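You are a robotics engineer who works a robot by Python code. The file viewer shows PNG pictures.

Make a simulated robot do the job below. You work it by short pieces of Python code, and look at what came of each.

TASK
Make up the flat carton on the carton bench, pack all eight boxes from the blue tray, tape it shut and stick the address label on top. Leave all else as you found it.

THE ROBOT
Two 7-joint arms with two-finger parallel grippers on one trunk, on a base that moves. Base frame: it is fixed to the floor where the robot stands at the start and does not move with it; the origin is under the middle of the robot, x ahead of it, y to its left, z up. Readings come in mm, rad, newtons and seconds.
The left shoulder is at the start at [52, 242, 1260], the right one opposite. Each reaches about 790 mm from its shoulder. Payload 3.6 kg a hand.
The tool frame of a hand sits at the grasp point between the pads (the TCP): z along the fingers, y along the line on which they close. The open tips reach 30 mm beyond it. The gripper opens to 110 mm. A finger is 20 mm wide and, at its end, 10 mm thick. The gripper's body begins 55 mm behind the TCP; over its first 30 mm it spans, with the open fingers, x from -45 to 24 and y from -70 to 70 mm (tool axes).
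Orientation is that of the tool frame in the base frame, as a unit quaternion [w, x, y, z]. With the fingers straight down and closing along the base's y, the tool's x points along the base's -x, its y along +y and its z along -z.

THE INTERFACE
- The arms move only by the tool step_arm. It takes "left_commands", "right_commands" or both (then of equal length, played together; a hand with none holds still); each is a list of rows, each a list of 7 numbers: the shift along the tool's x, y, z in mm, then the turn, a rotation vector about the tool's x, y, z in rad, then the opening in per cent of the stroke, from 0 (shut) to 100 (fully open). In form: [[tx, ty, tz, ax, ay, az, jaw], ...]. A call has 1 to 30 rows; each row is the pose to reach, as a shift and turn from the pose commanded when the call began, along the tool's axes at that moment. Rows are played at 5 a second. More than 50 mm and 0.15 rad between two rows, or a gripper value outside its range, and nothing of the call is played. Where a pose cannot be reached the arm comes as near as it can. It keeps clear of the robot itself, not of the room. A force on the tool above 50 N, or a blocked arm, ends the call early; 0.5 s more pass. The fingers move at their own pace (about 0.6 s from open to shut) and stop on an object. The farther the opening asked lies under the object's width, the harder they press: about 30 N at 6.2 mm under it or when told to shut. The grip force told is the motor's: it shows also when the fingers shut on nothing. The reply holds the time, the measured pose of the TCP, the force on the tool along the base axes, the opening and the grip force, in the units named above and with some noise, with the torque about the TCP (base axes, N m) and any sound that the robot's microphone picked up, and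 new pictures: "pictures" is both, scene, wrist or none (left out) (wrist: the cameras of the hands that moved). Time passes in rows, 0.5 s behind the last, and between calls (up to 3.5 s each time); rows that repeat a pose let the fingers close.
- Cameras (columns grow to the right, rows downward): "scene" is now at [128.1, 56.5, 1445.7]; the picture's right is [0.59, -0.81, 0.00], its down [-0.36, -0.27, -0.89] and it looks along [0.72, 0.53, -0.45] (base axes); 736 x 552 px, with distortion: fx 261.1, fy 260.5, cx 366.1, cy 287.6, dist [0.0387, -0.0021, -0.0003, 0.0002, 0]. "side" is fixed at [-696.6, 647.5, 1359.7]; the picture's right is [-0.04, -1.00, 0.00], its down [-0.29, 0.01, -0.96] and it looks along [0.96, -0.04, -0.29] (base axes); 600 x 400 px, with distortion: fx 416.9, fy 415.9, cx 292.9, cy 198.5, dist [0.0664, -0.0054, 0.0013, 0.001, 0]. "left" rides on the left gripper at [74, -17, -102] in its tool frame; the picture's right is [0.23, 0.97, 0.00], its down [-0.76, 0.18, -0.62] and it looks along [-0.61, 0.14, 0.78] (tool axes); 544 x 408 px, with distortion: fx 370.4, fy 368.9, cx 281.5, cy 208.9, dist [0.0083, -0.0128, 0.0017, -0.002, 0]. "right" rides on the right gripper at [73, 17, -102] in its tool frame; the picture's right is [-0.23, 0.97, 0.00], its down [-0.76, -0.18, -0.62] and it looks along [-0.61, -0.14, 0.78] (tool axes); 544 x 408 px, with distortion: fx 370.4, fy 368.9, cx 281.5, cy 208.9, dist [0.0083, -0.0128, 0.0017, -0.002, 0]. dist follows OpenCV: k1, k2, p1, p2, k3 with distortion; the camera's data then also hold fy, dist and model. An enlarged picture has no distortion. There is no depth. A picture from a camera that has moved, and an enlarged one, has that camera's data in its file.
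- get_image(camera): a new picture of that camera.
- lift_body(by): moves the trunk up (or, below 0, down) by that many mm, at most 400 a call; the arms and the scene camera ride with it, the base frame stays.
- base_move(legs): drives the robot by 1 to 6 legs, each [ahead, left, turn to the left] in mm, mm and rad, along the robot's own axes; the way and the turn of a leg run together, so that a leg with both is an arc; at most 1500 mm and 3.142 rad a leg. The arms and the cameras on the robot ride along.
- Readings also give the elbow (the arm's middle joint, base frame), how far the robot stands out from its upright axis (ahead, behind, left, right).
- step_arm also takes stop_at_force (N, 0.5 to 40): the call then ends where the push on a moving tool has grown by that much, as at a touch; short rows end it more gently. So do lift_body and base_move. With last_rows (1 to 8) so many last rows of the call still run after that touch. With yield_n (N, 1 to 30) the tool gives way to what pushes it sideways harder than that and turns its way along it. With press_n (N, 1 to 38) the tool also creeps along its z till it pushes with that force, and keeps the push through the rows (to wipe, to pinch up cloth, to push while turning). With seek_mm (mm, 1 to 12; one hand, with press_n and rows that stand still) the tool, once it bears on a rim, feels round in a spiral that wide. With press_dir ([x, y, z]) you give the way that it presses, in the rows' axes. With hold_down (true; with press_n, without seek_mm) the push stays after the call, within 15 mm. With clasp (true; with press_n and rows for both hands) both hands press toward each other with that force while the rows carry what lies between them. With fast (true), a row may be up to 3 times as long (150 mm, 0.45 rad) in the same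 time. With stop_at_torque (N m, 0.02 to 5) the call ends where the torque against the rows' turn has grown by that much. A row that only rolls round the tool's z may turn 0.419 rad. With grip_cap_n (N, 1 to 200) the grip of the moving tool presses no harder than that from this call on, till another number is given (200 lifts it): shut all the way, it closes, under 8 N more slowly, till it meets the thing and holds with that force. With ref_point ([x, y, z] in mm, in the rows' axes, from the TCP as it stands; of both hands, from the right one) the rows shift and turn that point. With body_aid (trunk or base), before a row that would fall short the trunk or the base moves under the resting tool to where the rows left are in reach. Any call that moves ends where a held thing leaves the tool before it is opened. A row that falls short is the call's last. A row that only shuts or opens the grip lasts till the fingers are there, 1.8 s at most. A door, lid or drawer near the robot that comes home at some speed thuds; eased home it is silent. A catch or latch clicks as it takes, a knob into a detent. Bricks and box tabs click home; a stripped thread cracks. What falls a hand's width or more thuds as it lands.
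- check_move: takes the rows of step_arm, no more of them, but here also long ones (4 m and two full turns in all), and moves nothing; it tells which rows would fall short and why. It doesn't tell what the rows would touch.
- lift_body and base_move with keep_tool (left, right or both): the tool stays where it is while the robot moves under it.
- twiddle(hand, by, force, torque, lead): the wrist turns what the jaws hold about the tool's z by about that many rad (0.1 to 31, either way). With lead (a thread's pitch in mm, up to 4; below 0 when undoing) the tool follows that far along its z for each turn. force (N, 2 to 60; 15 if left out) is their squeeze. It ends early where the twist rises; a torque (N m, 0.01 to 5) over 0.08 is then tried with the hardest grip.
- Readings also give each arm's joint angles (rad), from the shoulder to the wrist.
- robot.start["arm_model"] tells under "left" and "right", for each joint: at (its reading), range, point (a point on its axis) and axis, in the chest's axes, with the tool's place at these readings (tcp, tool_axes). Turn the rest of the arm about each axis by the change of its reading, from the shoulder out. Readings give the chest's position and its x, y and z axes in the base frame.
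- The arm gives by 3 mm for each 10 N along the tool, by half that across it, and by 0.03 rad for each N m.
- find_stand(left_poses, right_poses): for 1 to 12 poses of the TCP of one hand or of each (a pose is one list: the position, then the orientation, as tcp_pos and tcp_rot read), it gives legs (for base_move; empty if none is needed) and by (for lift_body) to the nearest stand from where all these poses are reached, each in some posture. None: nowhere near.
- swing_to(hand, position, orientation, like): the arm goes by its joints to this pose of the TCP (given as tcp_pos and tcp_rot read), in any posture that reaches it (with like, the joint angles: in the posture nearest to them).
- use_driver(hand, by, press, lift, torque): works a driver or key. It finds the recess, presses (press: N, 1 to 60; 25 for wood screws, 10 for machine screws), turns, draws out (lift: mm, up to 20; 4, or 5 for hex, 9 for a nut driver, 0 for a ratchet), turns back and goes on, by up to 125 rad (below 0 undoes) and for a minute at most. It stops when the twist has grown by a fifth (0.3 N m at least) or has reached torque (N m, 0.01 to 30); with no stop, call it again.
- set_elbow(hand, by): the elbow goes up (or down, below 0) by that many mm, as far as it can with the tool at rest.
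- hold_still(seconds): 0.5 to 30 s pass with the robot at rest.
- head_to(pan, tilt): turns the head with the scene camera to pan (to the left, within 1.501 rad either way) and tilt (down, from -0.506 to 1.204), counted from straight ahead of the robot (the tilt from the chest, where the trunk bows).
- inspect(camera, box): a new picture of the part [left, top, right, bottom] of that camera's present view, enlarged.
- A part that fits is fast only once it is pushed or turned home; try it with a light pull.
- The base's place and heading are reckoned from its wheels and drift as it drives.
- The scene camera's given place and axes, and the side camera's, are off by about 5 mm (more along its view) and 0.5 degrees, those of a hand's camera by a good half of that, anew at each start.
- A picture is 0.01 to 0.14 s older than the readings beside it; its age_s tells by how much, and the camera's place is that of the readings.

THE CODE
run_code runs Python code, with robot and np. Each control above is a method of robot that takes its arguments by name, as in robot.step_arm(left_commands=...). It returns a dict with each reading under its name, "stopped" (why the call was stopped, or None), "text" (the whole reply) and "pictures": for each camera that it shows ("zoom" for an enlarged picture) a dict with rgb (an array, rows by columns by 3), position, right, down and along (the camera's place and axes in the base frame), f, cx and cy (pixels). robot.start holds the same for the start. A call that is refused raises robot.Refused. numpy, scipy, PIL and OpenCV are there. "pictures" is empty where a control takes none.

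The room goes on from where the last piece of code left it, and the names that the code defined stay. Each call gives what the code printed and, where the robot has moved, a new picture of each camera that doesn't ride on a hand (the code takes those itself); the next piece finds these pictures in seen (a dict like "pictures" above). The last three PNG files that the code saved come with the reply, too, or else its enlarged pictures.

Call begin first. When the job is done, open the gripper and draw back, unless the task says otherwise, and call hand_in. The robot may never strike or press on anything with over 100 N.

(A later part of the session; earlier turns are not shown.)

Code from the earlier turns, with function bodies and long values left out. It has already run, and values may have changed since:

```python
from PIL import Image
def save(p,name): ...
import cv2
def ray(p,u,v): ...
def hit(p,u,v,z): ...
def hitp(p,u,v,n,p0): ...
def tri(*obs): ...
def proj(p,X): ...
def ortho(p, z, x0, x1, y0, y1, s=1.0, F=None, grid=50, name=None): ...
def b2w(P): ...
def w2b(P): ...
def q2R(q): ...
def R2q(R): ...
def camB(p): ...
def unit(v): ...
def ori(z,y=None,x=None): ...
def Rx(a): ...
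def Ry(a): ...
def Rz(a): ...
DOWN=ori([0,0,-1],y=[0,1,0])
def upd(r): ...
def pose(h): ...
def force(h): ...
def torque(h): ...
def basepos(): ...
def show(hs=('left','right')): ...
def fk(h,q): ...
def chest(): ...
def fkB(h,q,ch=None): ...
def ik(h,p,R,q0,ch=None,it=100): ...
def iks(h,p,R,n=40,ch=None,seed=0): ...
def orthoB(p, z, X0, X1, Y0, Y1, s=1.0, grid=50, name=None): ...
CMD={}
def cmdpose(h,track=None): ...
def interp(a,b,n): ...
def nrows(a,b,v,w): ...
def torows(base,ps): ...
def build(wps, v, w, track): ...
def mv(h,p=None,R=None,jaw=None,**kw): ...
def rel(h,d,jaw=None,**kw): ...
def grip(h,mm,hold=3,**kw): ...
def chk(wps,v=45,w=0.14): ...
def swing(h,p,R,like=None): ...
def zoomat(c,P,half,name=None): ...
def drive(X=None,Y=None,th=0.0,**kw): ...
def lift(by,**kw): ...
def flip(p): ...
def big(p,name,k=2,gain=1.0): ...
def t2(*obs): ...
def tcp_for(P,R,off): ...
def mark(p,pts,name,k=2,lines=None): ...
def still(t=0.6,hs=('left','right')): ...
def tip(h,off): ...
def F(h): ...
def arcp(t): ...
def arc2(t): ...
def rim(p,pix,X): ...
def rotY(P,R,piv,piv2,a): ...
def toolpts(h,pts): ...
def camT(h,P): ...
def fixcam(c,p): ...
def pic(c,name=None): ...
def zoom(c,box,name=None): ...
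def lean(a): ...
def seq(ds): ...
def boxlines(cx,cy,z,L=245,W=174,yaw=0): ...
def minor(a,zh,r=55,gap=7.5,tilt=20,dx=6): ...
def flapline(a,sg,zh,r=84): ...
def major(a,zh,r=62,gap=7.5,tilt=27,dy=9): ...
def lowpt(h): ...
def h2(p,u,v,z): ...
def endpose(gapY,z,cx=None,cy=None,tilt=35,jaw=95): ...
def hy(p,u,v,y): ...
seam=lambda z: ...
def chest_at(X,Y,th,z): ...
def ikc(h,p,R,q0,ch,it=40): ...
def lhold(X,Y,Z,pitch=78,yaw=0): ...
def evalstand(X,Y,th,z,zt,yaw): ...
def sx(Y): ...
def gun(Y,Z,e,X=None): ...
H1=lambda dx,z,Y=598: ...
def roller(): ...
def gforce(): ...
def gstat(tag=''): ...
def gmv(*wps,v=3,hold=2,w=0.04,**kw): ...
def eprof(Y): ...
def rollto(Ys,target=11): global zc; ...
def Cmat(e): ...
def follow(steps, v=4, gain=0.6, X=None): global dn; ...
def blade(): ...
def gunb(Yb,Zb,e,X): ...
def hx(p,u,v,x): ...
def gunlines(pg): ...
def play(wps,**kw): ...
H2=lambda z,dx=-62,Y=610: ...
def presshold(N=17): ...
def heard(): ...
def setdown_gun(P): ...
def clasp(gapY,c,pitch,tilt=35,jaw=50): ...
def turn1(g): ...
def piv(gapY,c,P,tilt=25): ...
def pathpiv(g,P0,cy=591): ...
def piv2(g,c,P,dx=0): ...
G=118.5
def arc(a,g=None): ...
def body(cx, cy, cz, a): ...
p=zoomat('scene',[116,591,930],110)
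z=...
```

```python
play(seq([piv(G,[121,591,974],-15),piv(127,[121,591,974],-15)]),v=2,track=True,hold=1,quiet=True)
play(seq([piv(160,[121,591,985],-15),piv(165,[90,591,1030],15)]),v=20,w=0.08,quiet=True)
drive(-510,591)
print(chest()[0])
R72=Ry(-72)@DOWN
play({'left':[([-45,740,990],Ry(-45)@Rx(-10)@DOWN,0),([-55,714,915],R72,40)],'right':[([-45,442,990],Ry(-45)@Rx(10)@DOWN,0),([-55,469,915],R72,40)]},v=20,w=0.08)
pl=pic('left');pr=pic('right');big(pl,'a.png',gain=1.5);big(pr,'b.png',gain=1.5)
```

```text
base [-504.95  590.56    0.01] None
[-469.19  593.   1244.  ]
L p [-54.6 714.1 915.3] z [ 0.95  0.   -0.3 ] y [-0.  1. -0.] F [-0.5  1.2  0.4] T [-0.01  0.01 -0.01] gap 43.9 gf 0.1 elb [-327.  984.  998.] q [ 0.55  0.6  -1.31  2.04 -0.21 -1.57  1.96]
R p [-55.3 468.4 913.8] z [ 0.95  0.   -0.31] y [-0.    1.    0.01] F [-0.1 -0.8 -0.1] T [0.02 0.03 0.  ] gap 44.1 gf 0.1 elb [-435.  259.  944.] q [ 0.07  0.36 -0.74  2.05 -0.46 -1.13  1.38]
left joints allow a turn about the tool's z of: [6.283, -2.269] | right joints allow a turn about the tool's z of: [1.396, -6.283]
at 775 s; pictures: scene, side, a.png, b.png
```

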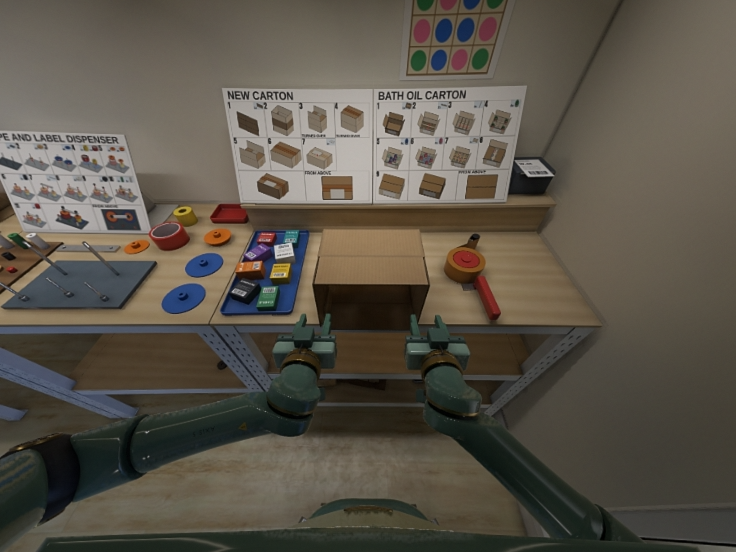

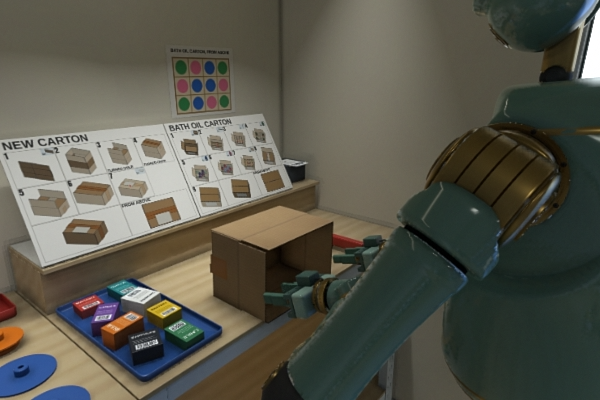

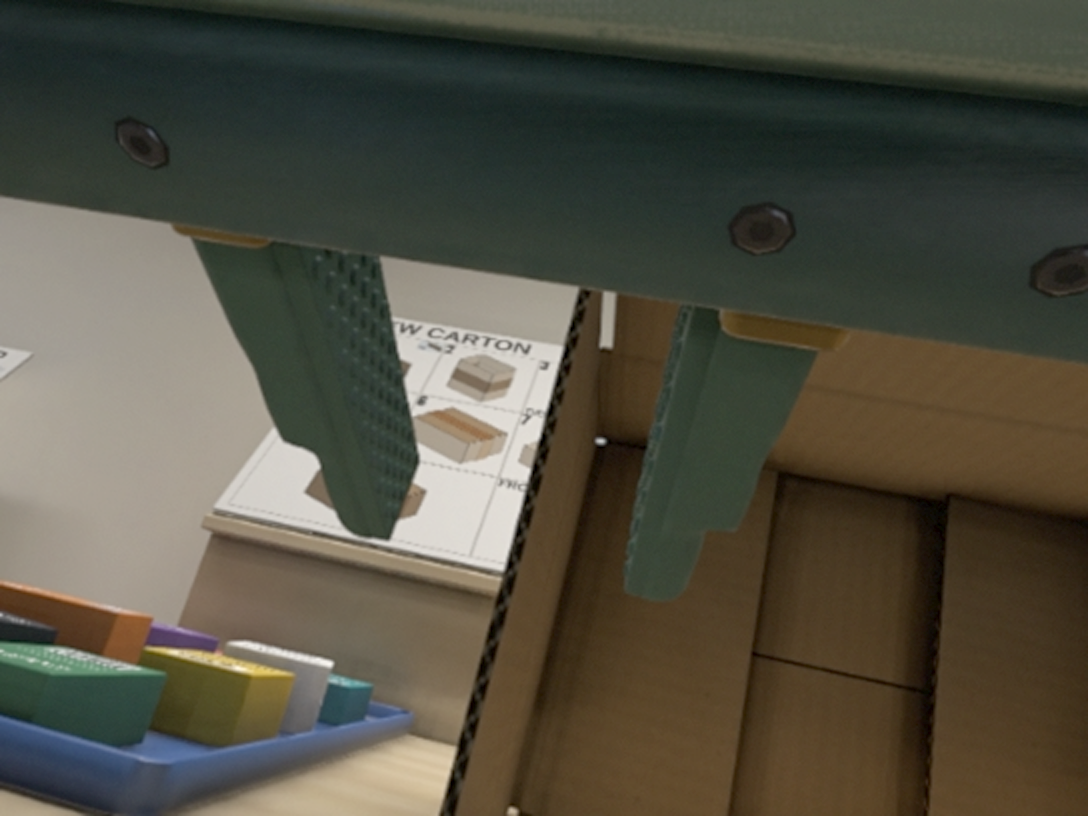

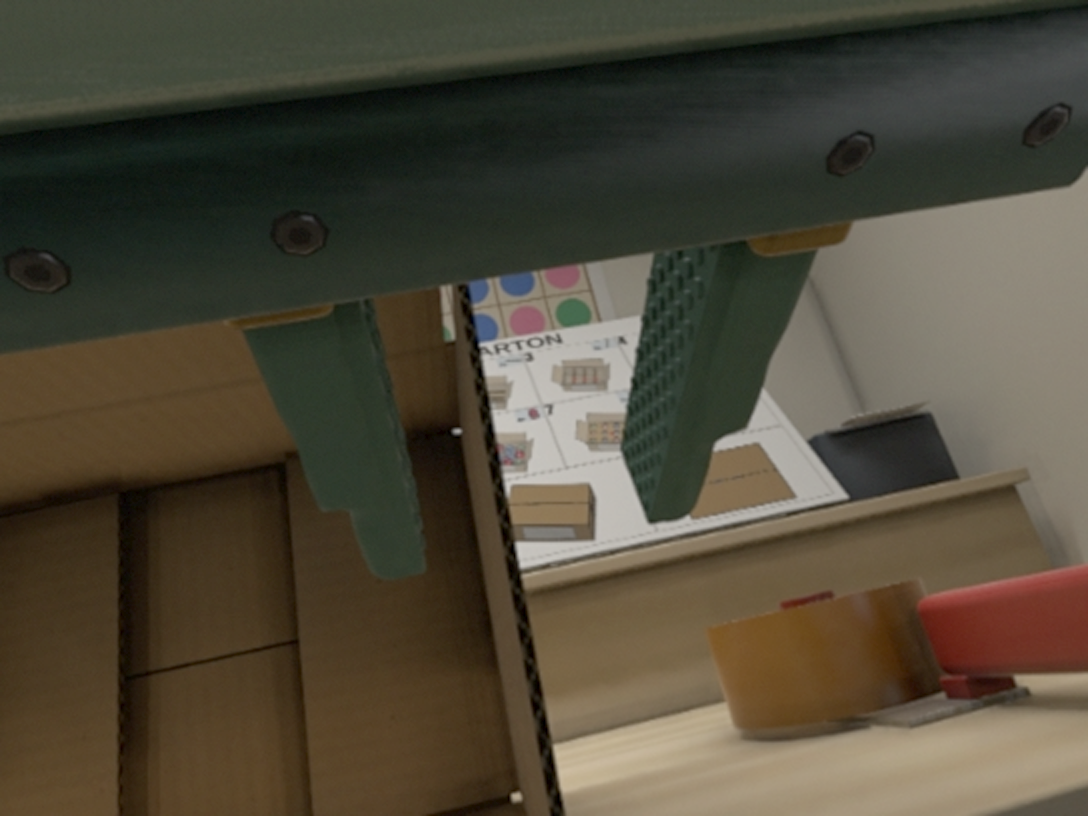

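```python
print(hx(pl,585,295,-4),hx(pl,520,540,-4),hx(pl,452,800,-4))
print(hx(pr,465,290,-4),hx(pr,512,560,-4),hx(pr,556,800,-4))
print('inner back corners',h2(pl,601,441,993),h2(pl,513,813,823),h2(pr,456,432,993),h2(pr,516,797,823))
p=zoomat('scene',[50,591,930],90);mark(p,None,'b.png',k=1,lines=body(121,591,973,90))
```

```text
[ -4.   714.47 970.27] [ -4.   716.83 906.59] [ -4.   718.69 853.02]
[ -4.   469.77 968.8 ] [ -4.   473.02 896.79] [ -4.   474.92 846.27]
inner back corners [184.16 710.03 993.  ] [185.65 716.2  823.  ] [187.73 470.97 993.  ] [178.57 478.03 823.  ]
at 775 s; pictures: b.png
```

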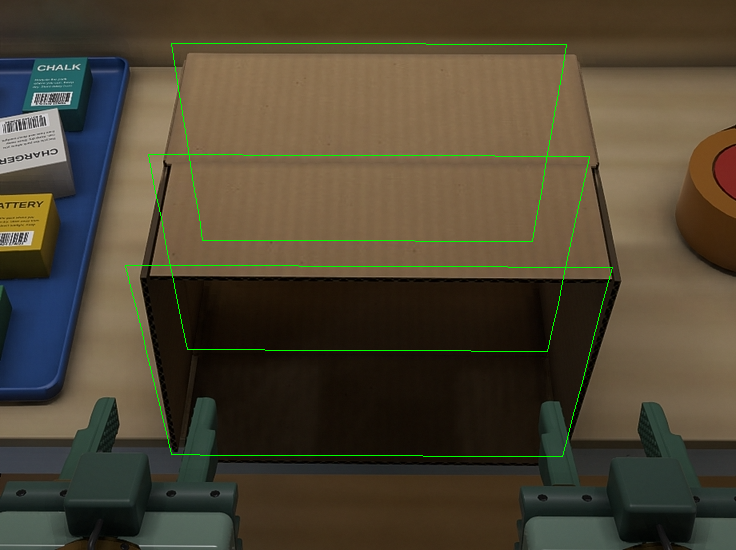

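```python
Rg=Rx(2)@R72
YLf,YRf=716.5,473.0
play({'left':[([-40,YLf,908],Rg,30),([16,YLf,906],Rg,30)],'right':[([-40,YRf,908],Rg,30),([16,YRf,906],Rg,30)]},v=10,hold=2)
play({h:[(None,None,8)] for h in('left','right')},hold=3,track=True)
play({h:[(None,None,0)] for h in('left','right')},hold=4,track=True)
def t2nd(a,zx=14,X1=50):
    r_=np.radians(a);h=168*np.sin(r_)+86*np.cos(r_) if a<63 else 189-(a-63)*0.4
    Q=Ry(a)@Rg
    return {hh:(np.array([16+(X1-16)*a/90,Y,820+h+zx]),Q,0) for hh,Y in(('left',YLf),('right',YRf))}
chk(seq([t2nd(a) for a in range(0,91,10)]))
```

```text
L p [ 15.5 715.8 905. ] z [ 0.95  0.01 -0.31] y [0.   1.   0.04] F [0.2 0.1 0.1] T [0.   0.   0.04] gap 32.8 gf 0.0 elb [-293.  971. 1010.] q [ 0.68  0.54 -1.29  1.81 -0.15 -1.4   1.89]
R p [ 16.5 471.6 907.2] z [ 0.95  0.01 -0.31] y [0.   1.   0.03] F [0.1 0.1 0.2] T [ 0.01 -0.04  0.01] gap 33.0 gf 0.0 elb [-379.  279.  944.] q [ 0.25  0.3  -0.71  1.83 -0.39 -1.04  1.37]
left joints allow a turn about the tool's z of: [5.934, -2.269] | right joints allow a turn about the tool's z of: [1.222, -6.109]
L p [ 14.8 715.9 904.6] z [ 0.95  0.01 -0.31] y [-0.    1.    0.04] F [0.5 0.8 0.1] T [ 0.05  0.01 -0.03] gap 7.9 gf 0.0 elb [-289.  971. 1010.] q [ 0.68  0.54 -1.29  1.82 -0.15 -1.4   1.89]
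R p [ 16.2 471.6 907.1] z [ 0.95  0.01 -0.31] y [0.   1.   0.03] F [0.3 0.1 0.9] T [ 0.01 -0.03 -0.02] gap 8.0 gf 0.1 elb [-379.  275.  944.] q [ 0.25  0.3  -0.71  1.83 -0.39 -1.04  1.37]
left joints allow a turn about the tool's z of: [5.934, -2.269] | right joints allow a turn about the tool's z of: [1.222, -6.109]
L p [ 15.3 715.7 904.9] z [ 0.95  0.01 -0.32] y [0.   1.   0.04] F [-0.3 -1.1  0.2] T [-0.05  0.1  -0.09] gap 2.8 gf 30.1 elb [-294.  972. 1013.] q [ 0.68  0.54 -1.29  1.82 -0.15 -1.4   1.89]
R p [ 16.7 471.8 907.5] z [ 0.95  0.01 -0.31] y [-0.    1.    0.03] F [-0.4  1.3 -0.1] T [ 0.09 -0.01  0.07] gap 2.8 gf 30.5 elb [-381.  277.  945.] q [ 0.25  0.3  -0.71  1.83 -0.38 -1.04  1.37]
left joints allow a turn about the tool's z of: [5.934, -2.269] | right joints allow a turn about the tool's z of: [1.222, -6.109]
every row is in reach
at 780 s; pictures: scene, side
```

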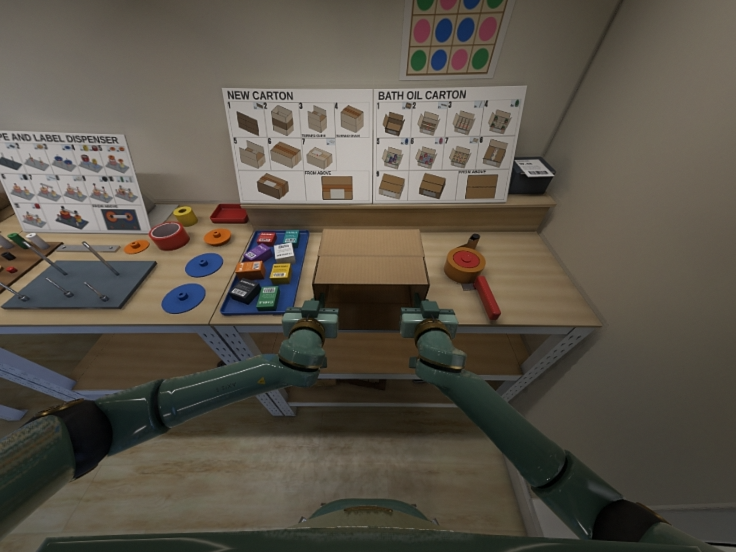

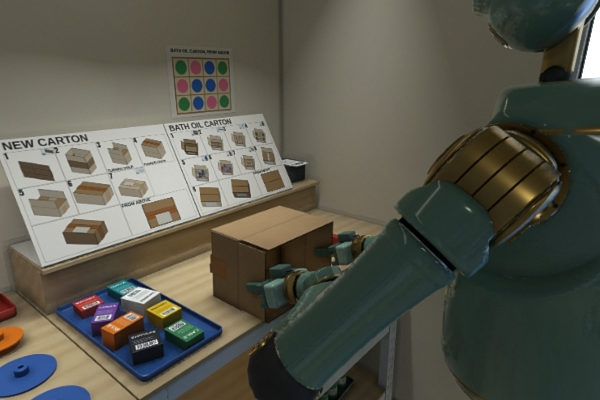

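```python
play(seq([t2nd(0)]),v=5,track=True,hold=2)
play(seq([t2nd(a) for a in range(5,91,5)]),v=10,w=0.06,track=True,hold=2)
drive(-420,605,th=None)
show()
p=zoomat('side',[116,600,900],110,'a.png')
```

```text
L p [ 15.4 716.  919. ] z [ 0.95  0.01 -0.32] y [0.   1.   0.04] F [ 0.1 -1.8 -0.8] T [-0.01  0.05 -0.09] gap 2.8 gf 30.1 elb [-289.  972. 1010.] q [ 0.69  0.55 -1.27  1.86 -0.11 -1.42  1.86]
R p [ 16.  472.3 921.4] z [ 0.95  0.01 -0.31] y [-0.    1.    0.03] F [-0.6  1.7 -1.1] T [0.09 0.07 0.08] gap 2.8 gf 30.1 elb [-380.  279.  946.] q [ 0.26  0.3  -0.7   1.87 -0.34 -1.07  1.33]
left joints allow a turn about the tool's z of: [5.934, -2.269] | right joints allow a turn about the tool's z of: [1.222, -6.109]
L p [  50.1  715.1 1012.2] z [-0.31  0.01 -0.95] y [0.04 1.   0.  ] F [-0.8  0.5 -0.8] T [-0.02 -0.03 -0.11] gap 2.8 gf 30.1 elb [-145.  852. 1173.] q [ 1.41  0.13 -1.1   0.81  2.28 -2.56  1.62]
R p [  49.6  473.6 1014.5] z [-0.3   0.01 -0.95] y [0.04 1.   0.  ] F [ 0.9  0.1 -1.3] T [ 0.01  0.02 -0.08] gap 2.8 gf 30.3 elb [-143.  325. 1179.] q [ 1.43  0.18 -1.18  0.86  2.31 -2.46  1.66]
left joints allow a turn about the tool's z of: [4.712, -1.92] | right joints allow a turn about the tool's z of: [1.745, -4.887]
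base [-421.47  606.37    0.  ] None
L p [ 135.2  728.9 1012.4] z [-0.31  0.02 -0.95] y [0.04 1.   0.  ] F [-1.  -0.2 -1.2] T [-0.03  0.03 -0.08] gap 2.8 gf 30.4 elb [ -59.  864. 1171.] q [ 1.41  0.13 -1.09  0.81  2.28 -2.56  1.62]
R p [ 135.7  485.5 1014.2] z [-0.3   0.02 -0.95] y [0.04 1.   0.  ] F [ 0.3  0.1 -0.9] T [ 0.02 -0.01 -0.04] gap 2.8 gf 30.1 elb [ -60.  340. 1175.] q [ 1.43  0.18 -1.17  0.86  2.31 -2.46  1.66]
at 792 s; pictures: scene, side, a.png
```

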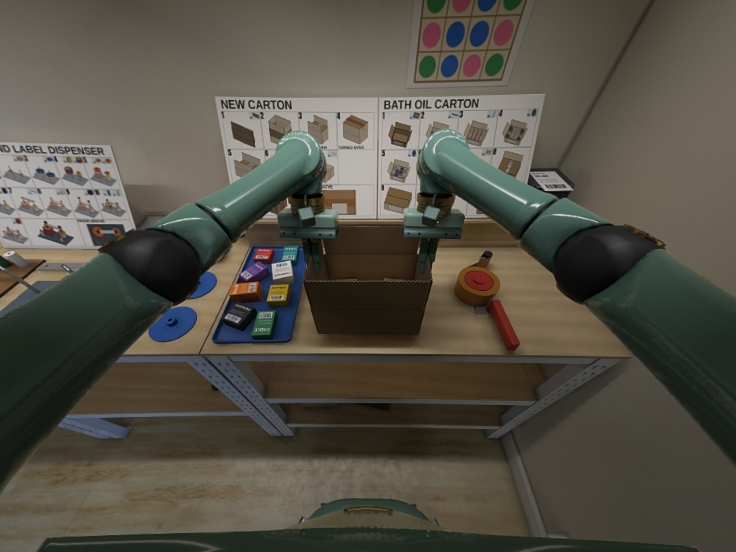

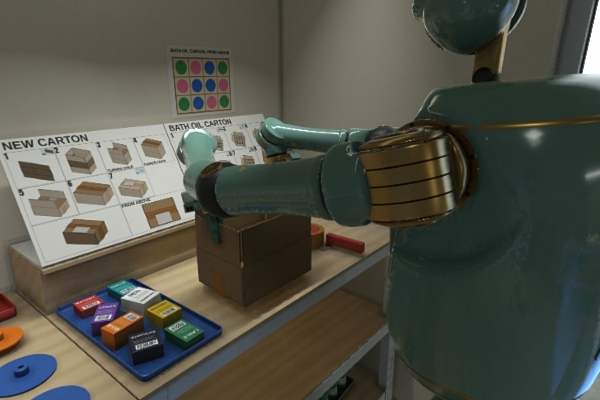

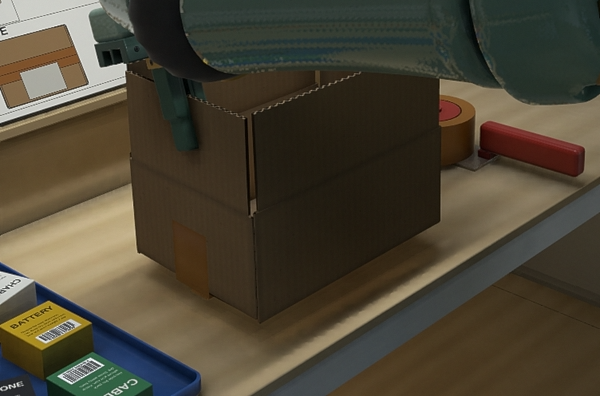

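```python
pL,RL=pose('left');pR,RR_=pose('right')
def both(dv): return {'left':[(pL+dv,RL,0)],'right':[(pR+dv,RR_,0)]}
play(both(np.array([-10,0,-17.])),v=5,hold=2)
dz=-17
for i in range(12):
    dz-=1.5
    play(both(np.array([-10,0,dz])),v=2,track=True,hold=2,quiet=True)
    fz=F('left')[2]+F('right')[2];print(pose('left')[0][2].round(1),pose('right')[0][2].round(1),round(fz,1),F('left').round(1),F('right').round(1))
    if fz>2.0: break
play({h:[(None,None,30)] for h in('left','right')},hold=4,track=True,quiet=True)
play({h:[(pose(h)[0]+[-5,0,75],None,30)] for h in('left','right')},v=15)
```

```text
L p [126.6 730.3 994.7] z [-0.31  0.01 -0.95] y [0.04 1.   0.  ] F [ 0.  -1.5 -0.2] T [-0.04 -0.09 -0.09] gap 2.8 gf 29.7 elb [ -63.  876. 1162.] q [ 1.38  0.17 -1.15  0.89  2.27 -2.48  1.61]
R p [126.6 485.9 995.7] z [-0.3   0.02 -0.95] y [0.04 1.   0.  ] F [0.2 0.9 0.2] T [ 0.03 -0.   -0.05] gap 2.8 gf 30.1 elb [ -62.  330. 1162.] q [ 1.39  0.21 -1.18  0.93  2.28 -2.42  1.66]
left joints allow a turn about the tool's z of: [4.712, -1.92] | right joints allow a turn about the tool's z of: [1.745, -4.887]
993.8 994.5 -0.6 [-0.7 -1.2 -0.7] [0.  1.1 0.1]
990.7 992.6 -1.4 [-0.8 -1.2  0.1] [ 1.1  1.7 -1.5]
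991.0 992.9 -2.4 [-0.4  0.1 -1.2] [ 1.2  1.1 -1.2]
988.9 990.8 -0.3 [-1.1 -1.9  0.5] [ 1.2  1.7 -0.8]
986.9 989.3 -1.2 [-0.9 -1.2  0.1] [ 0.   1.1 -1.3]
986.8 988.9 3.1 [ 0.1 -0.9  3. ] [1.7 0.5 0.1]
L p [ 118.7  728.7 1060.5] z [-0.31  0.01 -0.95] y [0.04 1.   0.  ] F [ 0.3 -0.6  0.9] T [-0.01 -0.01  0.02] gap 32.8 gf 0.1 elb [ -54.  890. 1211.] q [ 1.56  0.22 -1.31  0.97  2.56 -2.53  1.73]
R p [ 121.   486.3 1063.3] z [-0.3   0.01 -0.95] y [0.04 1.   0.  ] F [-0.1  0.1  0.7] T [ 0.    0.01 -0.01] gap 32.9 gf 0.0 elb [ -54.  315. 1211.] q [ 1.55  0.26 -1.29  1.01  2.55 -2.51  1.81]
left joints allow a turn about the tool's z of: [4.887, -1.745] | right joints allow a turn about the tool's z of: [1.745, -5.061]
at 801 s; pictures: scene, side
```

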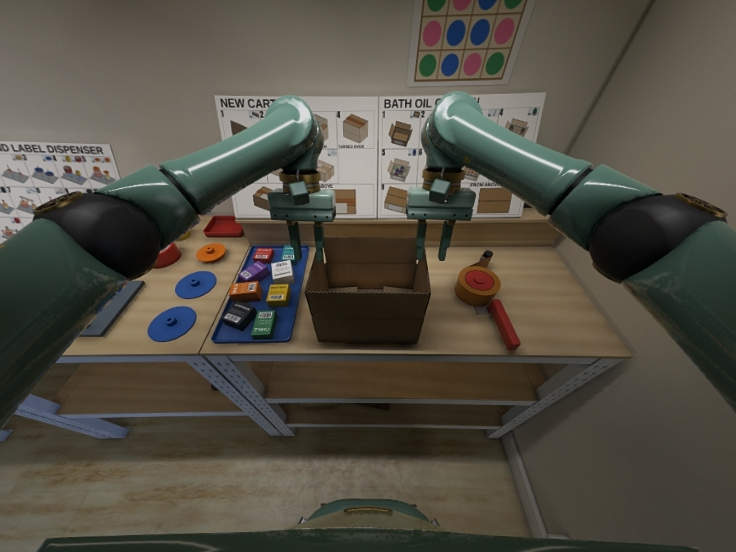

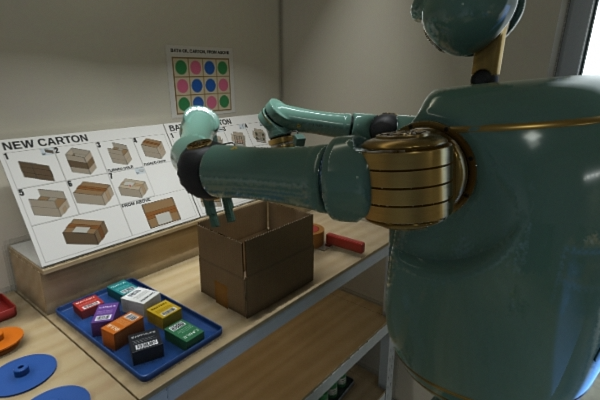

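```python
play({'left':[([110,850,1080],DOWN,60)],'right':[([40,330,1080],Ry(-15)@DOWN,30)]},v=25,quiet=True)
drive(-355,620)
mv('left',[150,880,1060],Ry(15)@DOWN,100,v=25,hold=2)
pT1=pic('left');big(pT1,'a.png')
p=pic('scene');u,v=proj(p,[470,780,1060])[0];zoom('scene',[u-100,v-75,u+100,v+75],'b.png')
print(pic('side')['position'])
```

```text
base [-353.89  619.33    0.01] None
L p [ 150.3  881.9 1060.9] z [-0.26 -0.   -0.97] y [ 0.  1. -0.] F [-0.9 -0.5 -0.3] T [-0.01  0.03  0.04] gap 110.1 gf 0.0 elb [ -42. 1040. 1206.] q [ 1.51  0.69 -1.29  1.4   2.55 -2.48  1.69]
left joints allow a turn about the tool's z of: [4.887, -2.094]
[-577.61 1279.84 1359.7 ]
at 806 s; pictures: scene, side, a.png, b.png
```

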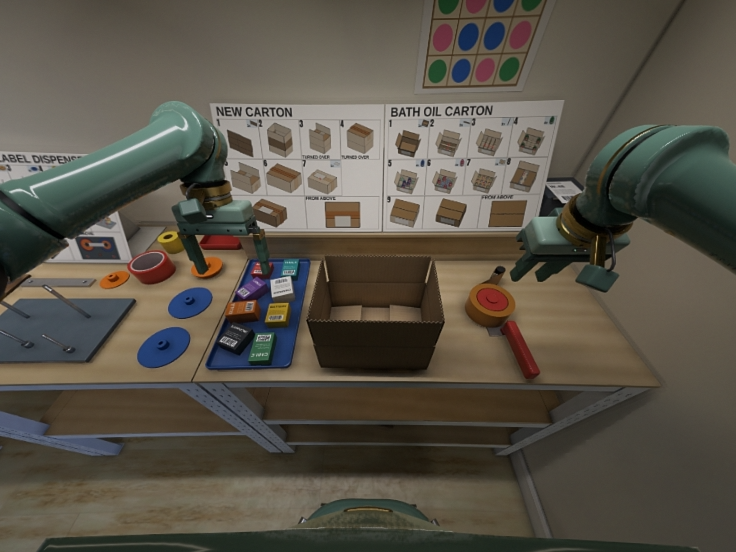

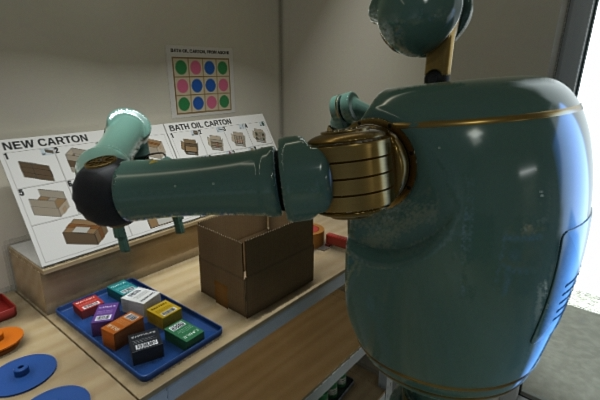

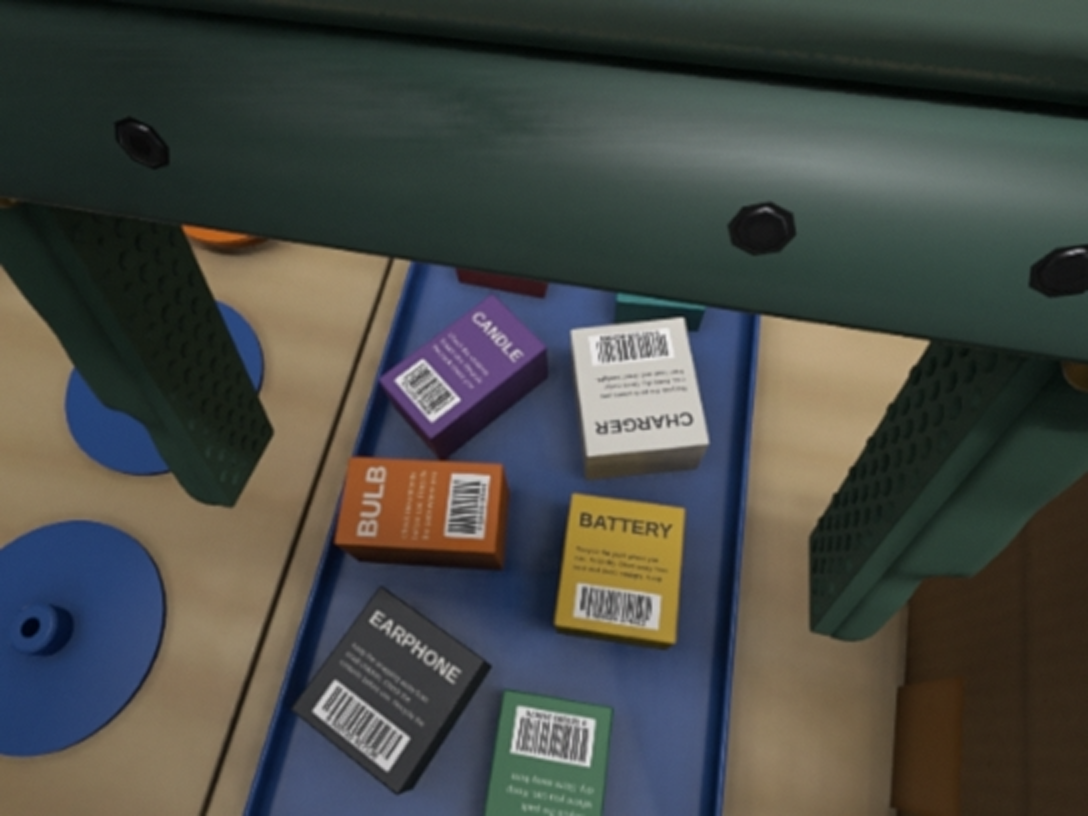

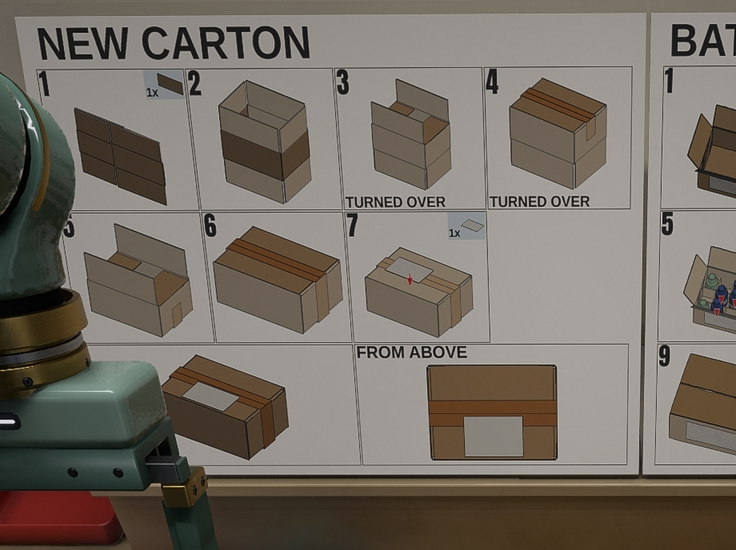

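```python
mv('left',[250,900,1030],Ry(8)@DOWN,100,v=25,hold=2,quiet=True)
pT2=pic('left');big(pT2,'a.png')
mv('left',[70,905,1030],Ry(8)@DOWN,100,v=25,hold=2)
pT3=pic('left');big(pT3,'b.png')
```

```text
L p [  69.5  903.9 1031.5] z [-0.14  0.   -0.99] y [0. 1. 0.] F [-1.1  0.   0.4] T [ 0.02  0.01 -0.04] gap 110.1 gf 0.1 elb [-111. 1106. 1185.] q [ 1.32  0.97 -1.19  1.91  2.34 -2.26  1.72]
left joints allow a turn about the tool's z of: [5.061, -1.396]
at 810 s; pictures: scene, side, a.png, b.png
```

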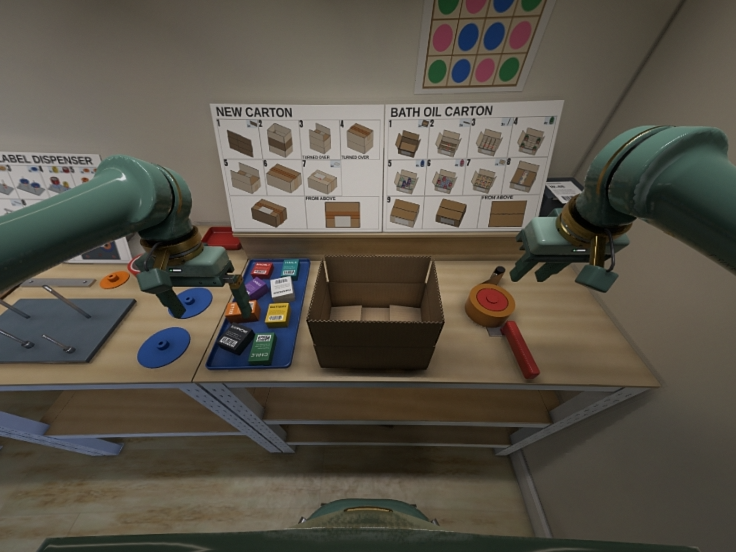

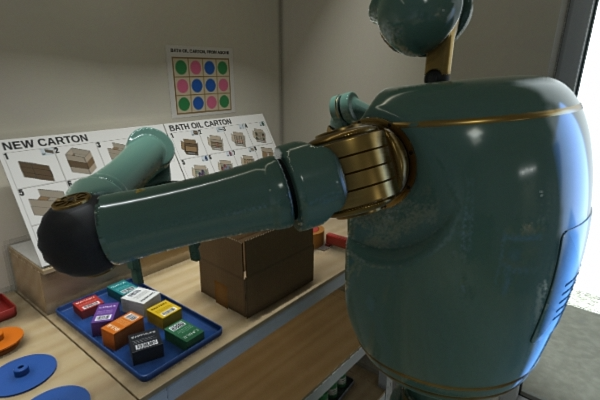

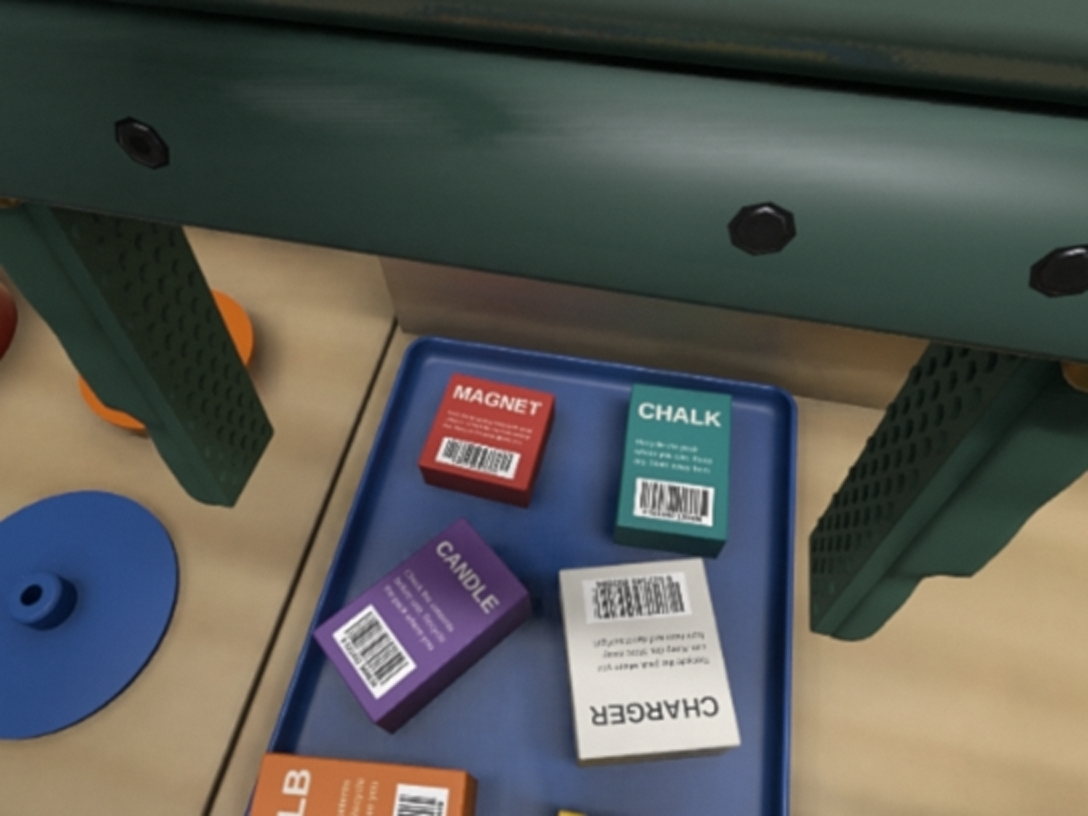

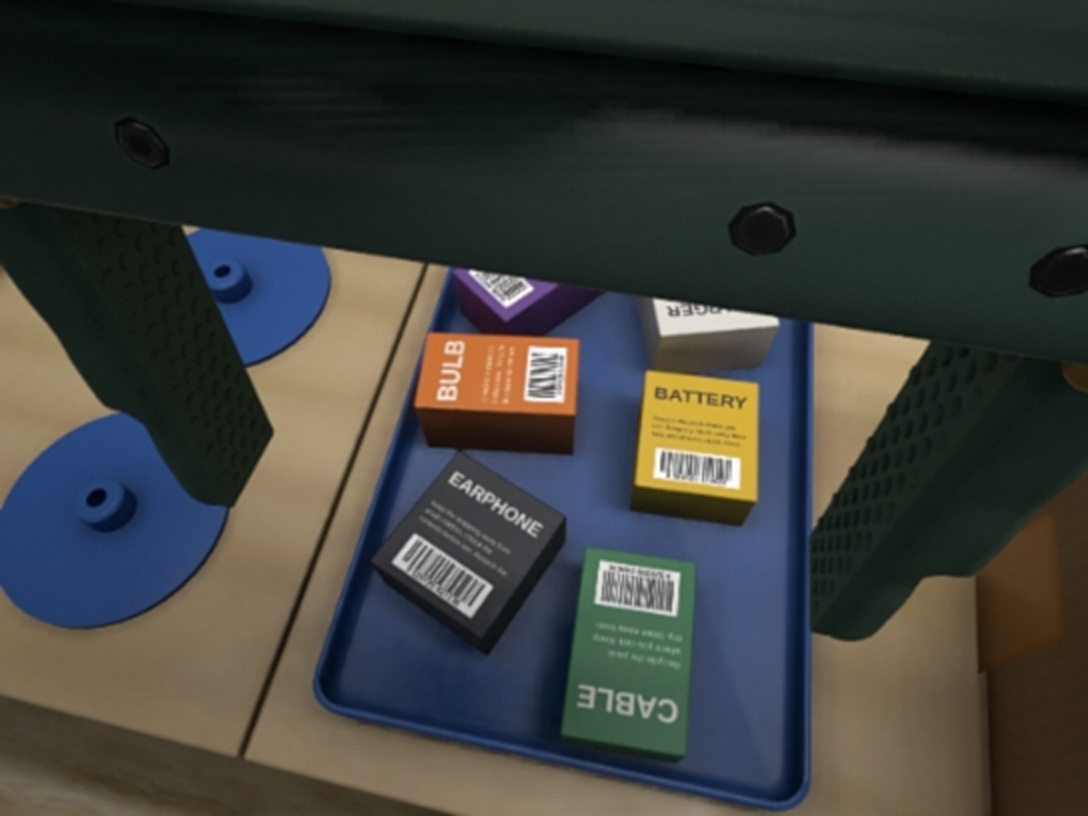

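```python
from scipy.optimize import least_squares
OBS={
'candle':[(pT1,[(495,296),(547,346),(431,441),(381,379)],{2:(442,458),1:(547,378)}),(pT2,[(462,519),(528,591),(378,722),(313,634)],{2:(391,733)})],
'charger':[(pT1,[(571,328),(684,317),(709,443),(585,458)],{3:(588,478),2:(697,467)}),(pT2,[(559,571),(703,558),(740,744),(579,759)],{})],
'bulb':[(pT1,[(352,457),(502,465),(494,551),(335,544)],{2:(503,569),3:(356,560)}),(pT2,[(266,753),(467,770),None,None],{}),(pT3,[(428,332),(579,340),(575,415),(415,406)],{2:(573,453),3:(428,446)})],
'battery':[(pT1,[(572,493),(685,507),(677,644),(555,627)],{}),(pT3,[(646,371),(759,383),(755,500),(632,483)],{2:(741,525),3:(631,511)})],
'earphone':[(pT1,[(381,587),(485,661),(398,792),(293,710)],{}),(pT3,[(461,452),(566,516),(480,640),(373,561)],{2:(487,654),1:(565,541)})],
'cable':[(pT1,[(504,690),(613,708),None,None],{}),(pT3,[(588,548),(696,562),(686,757),(561,736)],{})],
'magnet':[(pT2,[(452,374),(554,394),(528,488),(420,464)],{2:(527,506),3:(426,482)})],
'chalk':[(pT2,[(634,384),(731,394),(727,540),(615,527)],{2:(717,556),3:(614,541)})]}
def corners(x,z=None):
    cx,cy,yaw,L,W,zt=x[:6];Q=Rz(yaw)
    return np.array([np.array([cx,cy,zt if z is None else z])+Q@np.array([a*L/2,b*W/2,0]) for a,b in((1,1),(1,-1),(-1,-1),(-1,1))])
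def fitbox(obs,zb=823,wz=1.0):
    p0,t0,_=[o for o in obs if None not in o[1]][0]
    c=np.array([h2(p0,u,v,858) for u,v in t0]);d=(c[0]+c[1]-c[2]-c[3])/2
    x0=[*c.mean(0)[:2],np.degrees(np.arctan2(d[1],d[0])),np.linalg.norm(d),np.linalg.norm(c[0]-c[1]),858,zb]
    def res(x):
        r=[(x[6]-zb)*wz]
        for p,t,b in obs:
            ct=proj(p,corners(x))*2+0.5;cb=proj(p,corners(x,x[6]))*2+0.5
            for i,uv in enumerate(t):
                if uv: r+=list(ct[i]-uv)
            for i,uv in b.items(): r+=list(cb[i]-uv)
        return np.array(r)
    s=least_squares(res,x0);return s.x,np.sqrt(np.mean(s.fun**2))
BX={}
for n,o in OBS.items():
    BX[n],e=fitbox(o);print(n,BX[n].round(1),round(e,1))
```

```text
candle [259.2 948.2 -36.8  72.1  41.5 849.3 819.6] 2.0
charger [262.9 863.2  17.4  67.3  56.  851.9 820.8] 1.3
bulb [184.5 947.9   8.5  40.5  69.9 859.  822.7] 1.4
battery [176.4 857.2   3.6  57.5  49.7 852.9 823.9] 1.9
earphone [108.7 941.6 -21.4  59.   54.1 851.5 823.4] 1.1
cable [ 82.7 871.1   3.2  71.4  44.  847.6 823. ] 1.1
magnet [347.5 945.3  -1.6  48.8  49.2 842.6 823. ] 0.6
chalk [350.9 860.7   3.5  71.2  44.9 841.9 823. ] 0.9
at 810 s; pictures: none, as the robot has not moved
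```

```python
ps=pic('scene');cam=np.array(ps['position']);print(cam)
Pm=np.array([60,400,1160.]);zz=unit([0.7,0.71,0]);
for k in range(3):
    ctr=Pm-zz*110;yy=unit(cam-ctr);zz=unit(zz-yy*(zz@yy))
Rm=ori(zz,y=yy);print(Rm.round(2))
chk({'right':[(Pm,Rm,0)]})
mv('right',Pm,Rm,0,v=25,w=0.1,hold=3)
p_,R_=pose('right')
ph=zoomat('scene',p_+R_@[20,0,-120],130)
def planeview(p,p_,R_,y0,name):
    s=2.5
    xs=np.arange(-100,130,1/s);zs=np.arange(-300,50,1/s)
    Zg,Xg=np.meshgrid(zs,xs);P=p_+(R_@np.stack([Xg.ravel(),np.full(Xg.size,y0),Zg.ravel()])).T
    uv=proj(p,P).astype(np.float32);im=cv2.remap(p['rgb'],uv[:,0].reshape(Xg.shape),uv[:,1].reshape(Xg.shape),cv2.INTER_CUBIC)
    im=np.clip(im*1.5,0,255).astype(np.uint8)
    for x in range(-100,130,20):
        r=int((x+100)*s);cv2.line(im,(0,r),(im.shape[1],r),(255,255,0) if x==0 else (160,160,160),1);cv2.putText(im,str(x),(2,r+12),0,0.4,(255,255,0),1)
    for z in range(-300,50,50):
        c=int((z+300)*s);cv2.line(im,(c,0),(c,im.shape[0]),(160,160,160),1);cv2.putText(im,str(z),(c+2,im.shape[0]-4),0,0.4,(255,255,0),1)
    Image.fromarray(im).save(name)
planeview(ph,p_,R_,0,'a.png')
```

```text
[-214.71  620.75 1392.4 ]
[[-0.39 -0.46  0.8 ]
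 [ 0.39  0.7   0.6 ]
 [-0.83  0.54 -0.1 ]]
right hand would fall short: row 8, 9, 10 (row 8: joint 4 at its end (1 is at the shoulder); short by 6.0 mm and 0.052 rad; the last pose is in reach with the trunk moved by 50.0 mm; with body_aid the robot looks for a place from which the rows are in reach)
R p [  73.5  387.  1142.5] z [ 0.76  0.52 -0.38] y [-0.32  0.81  0.49] F [-0.8  0.1 -0.3] T [ 0.01 -0.03  0.  ] gap 5.8 gf 0.0 elb [-262.   87. 1131.] q [ 0.12  1.2   0.03  2.51  1.2  -0.9   1.22]
right hand out of reach, approached as far as the arm can: row 11 (row 11: joint 4 at its end (1 is at the shoulder); short by 10.0 mm and 0.105 rad) | right joints allow a turn about the tool's z of: [1.92, -4.538]
at 813 s; pictures: scene, side, a.png
```

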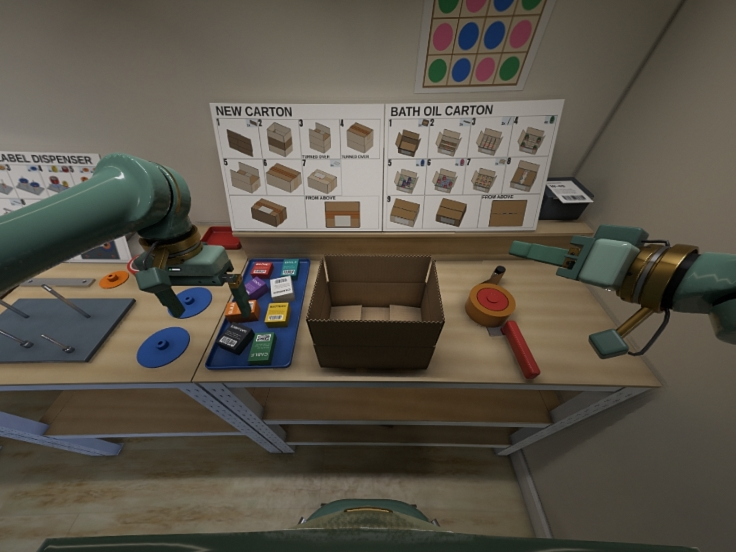

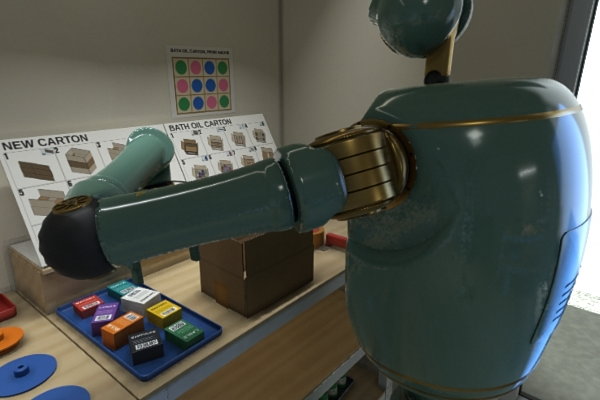

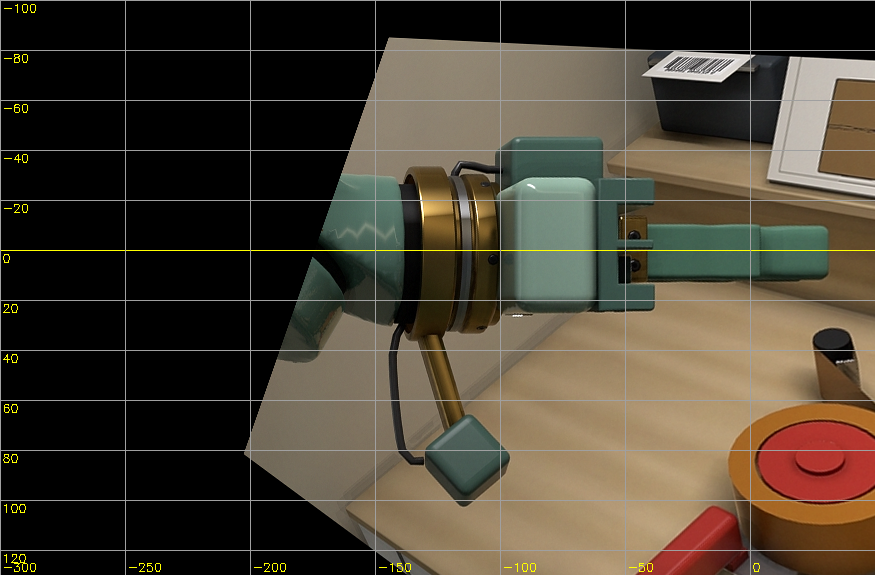

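```python
CMD.clear()
mv('right',[40,320,1060],Ry(-20)@DOWN,30,v=25,w=0.1,quiet=True)
print('tray',h2(pT2,412,345,838),h2(pT2,795,392,838),h2(pT3,318,700,838),h2(pT3,803,803,838),h2(pT3,430,330,838))
print('riser base',h2(pT2,400,330,820),h2(pT2,880,408,820))
play({'left':[([90,880,1100],DOWN,100),([120,625,1120],Ry(12)@DOWN,100)]},v=25,hold=2)
pC=pic('left');mark(pC,None,'a.png',lines=[boxlines(126,607,1008,243,173),boxlines(126,607,924,240,170),boxlines(126,607,826,240,170)])
p=zoomat('side',[385,900,935],90);mark(p,None,'b.png',k=1,lines=[[[385,700,935],[385,1000,935],[500,1000,935]],[[400,700,820],[400,1000,820],[400,1000,935]]])
```

```text
tray [387.62 994.95 838.  ] [397.76 811.38 838.  ] [ 38.02 984.9  838.  ] [ 44.19 804.41 838.  ] [215.29 993.15 838.  ]
riser base [ 407.04 1010.95  820.  ] [408.7  767.28 820.  ]
L p [ 117.5  626.  1120.3] z [-0.2   0.   -0.98] y [0. 1. 0.] F [ 0.1  1.1 -0.7] T [-0.01  0.   -0.01] gap 110.1 gf 0.1 elb [  17.  872. 1252.] q [ 1.69  0.12 -1.37  1.28  2.6  -2.35  2.07]
left joints allow a turn about the tool's z of: [5.411, -1.396]
at 820 s; pictures: scene, side, a.png, b.png
```

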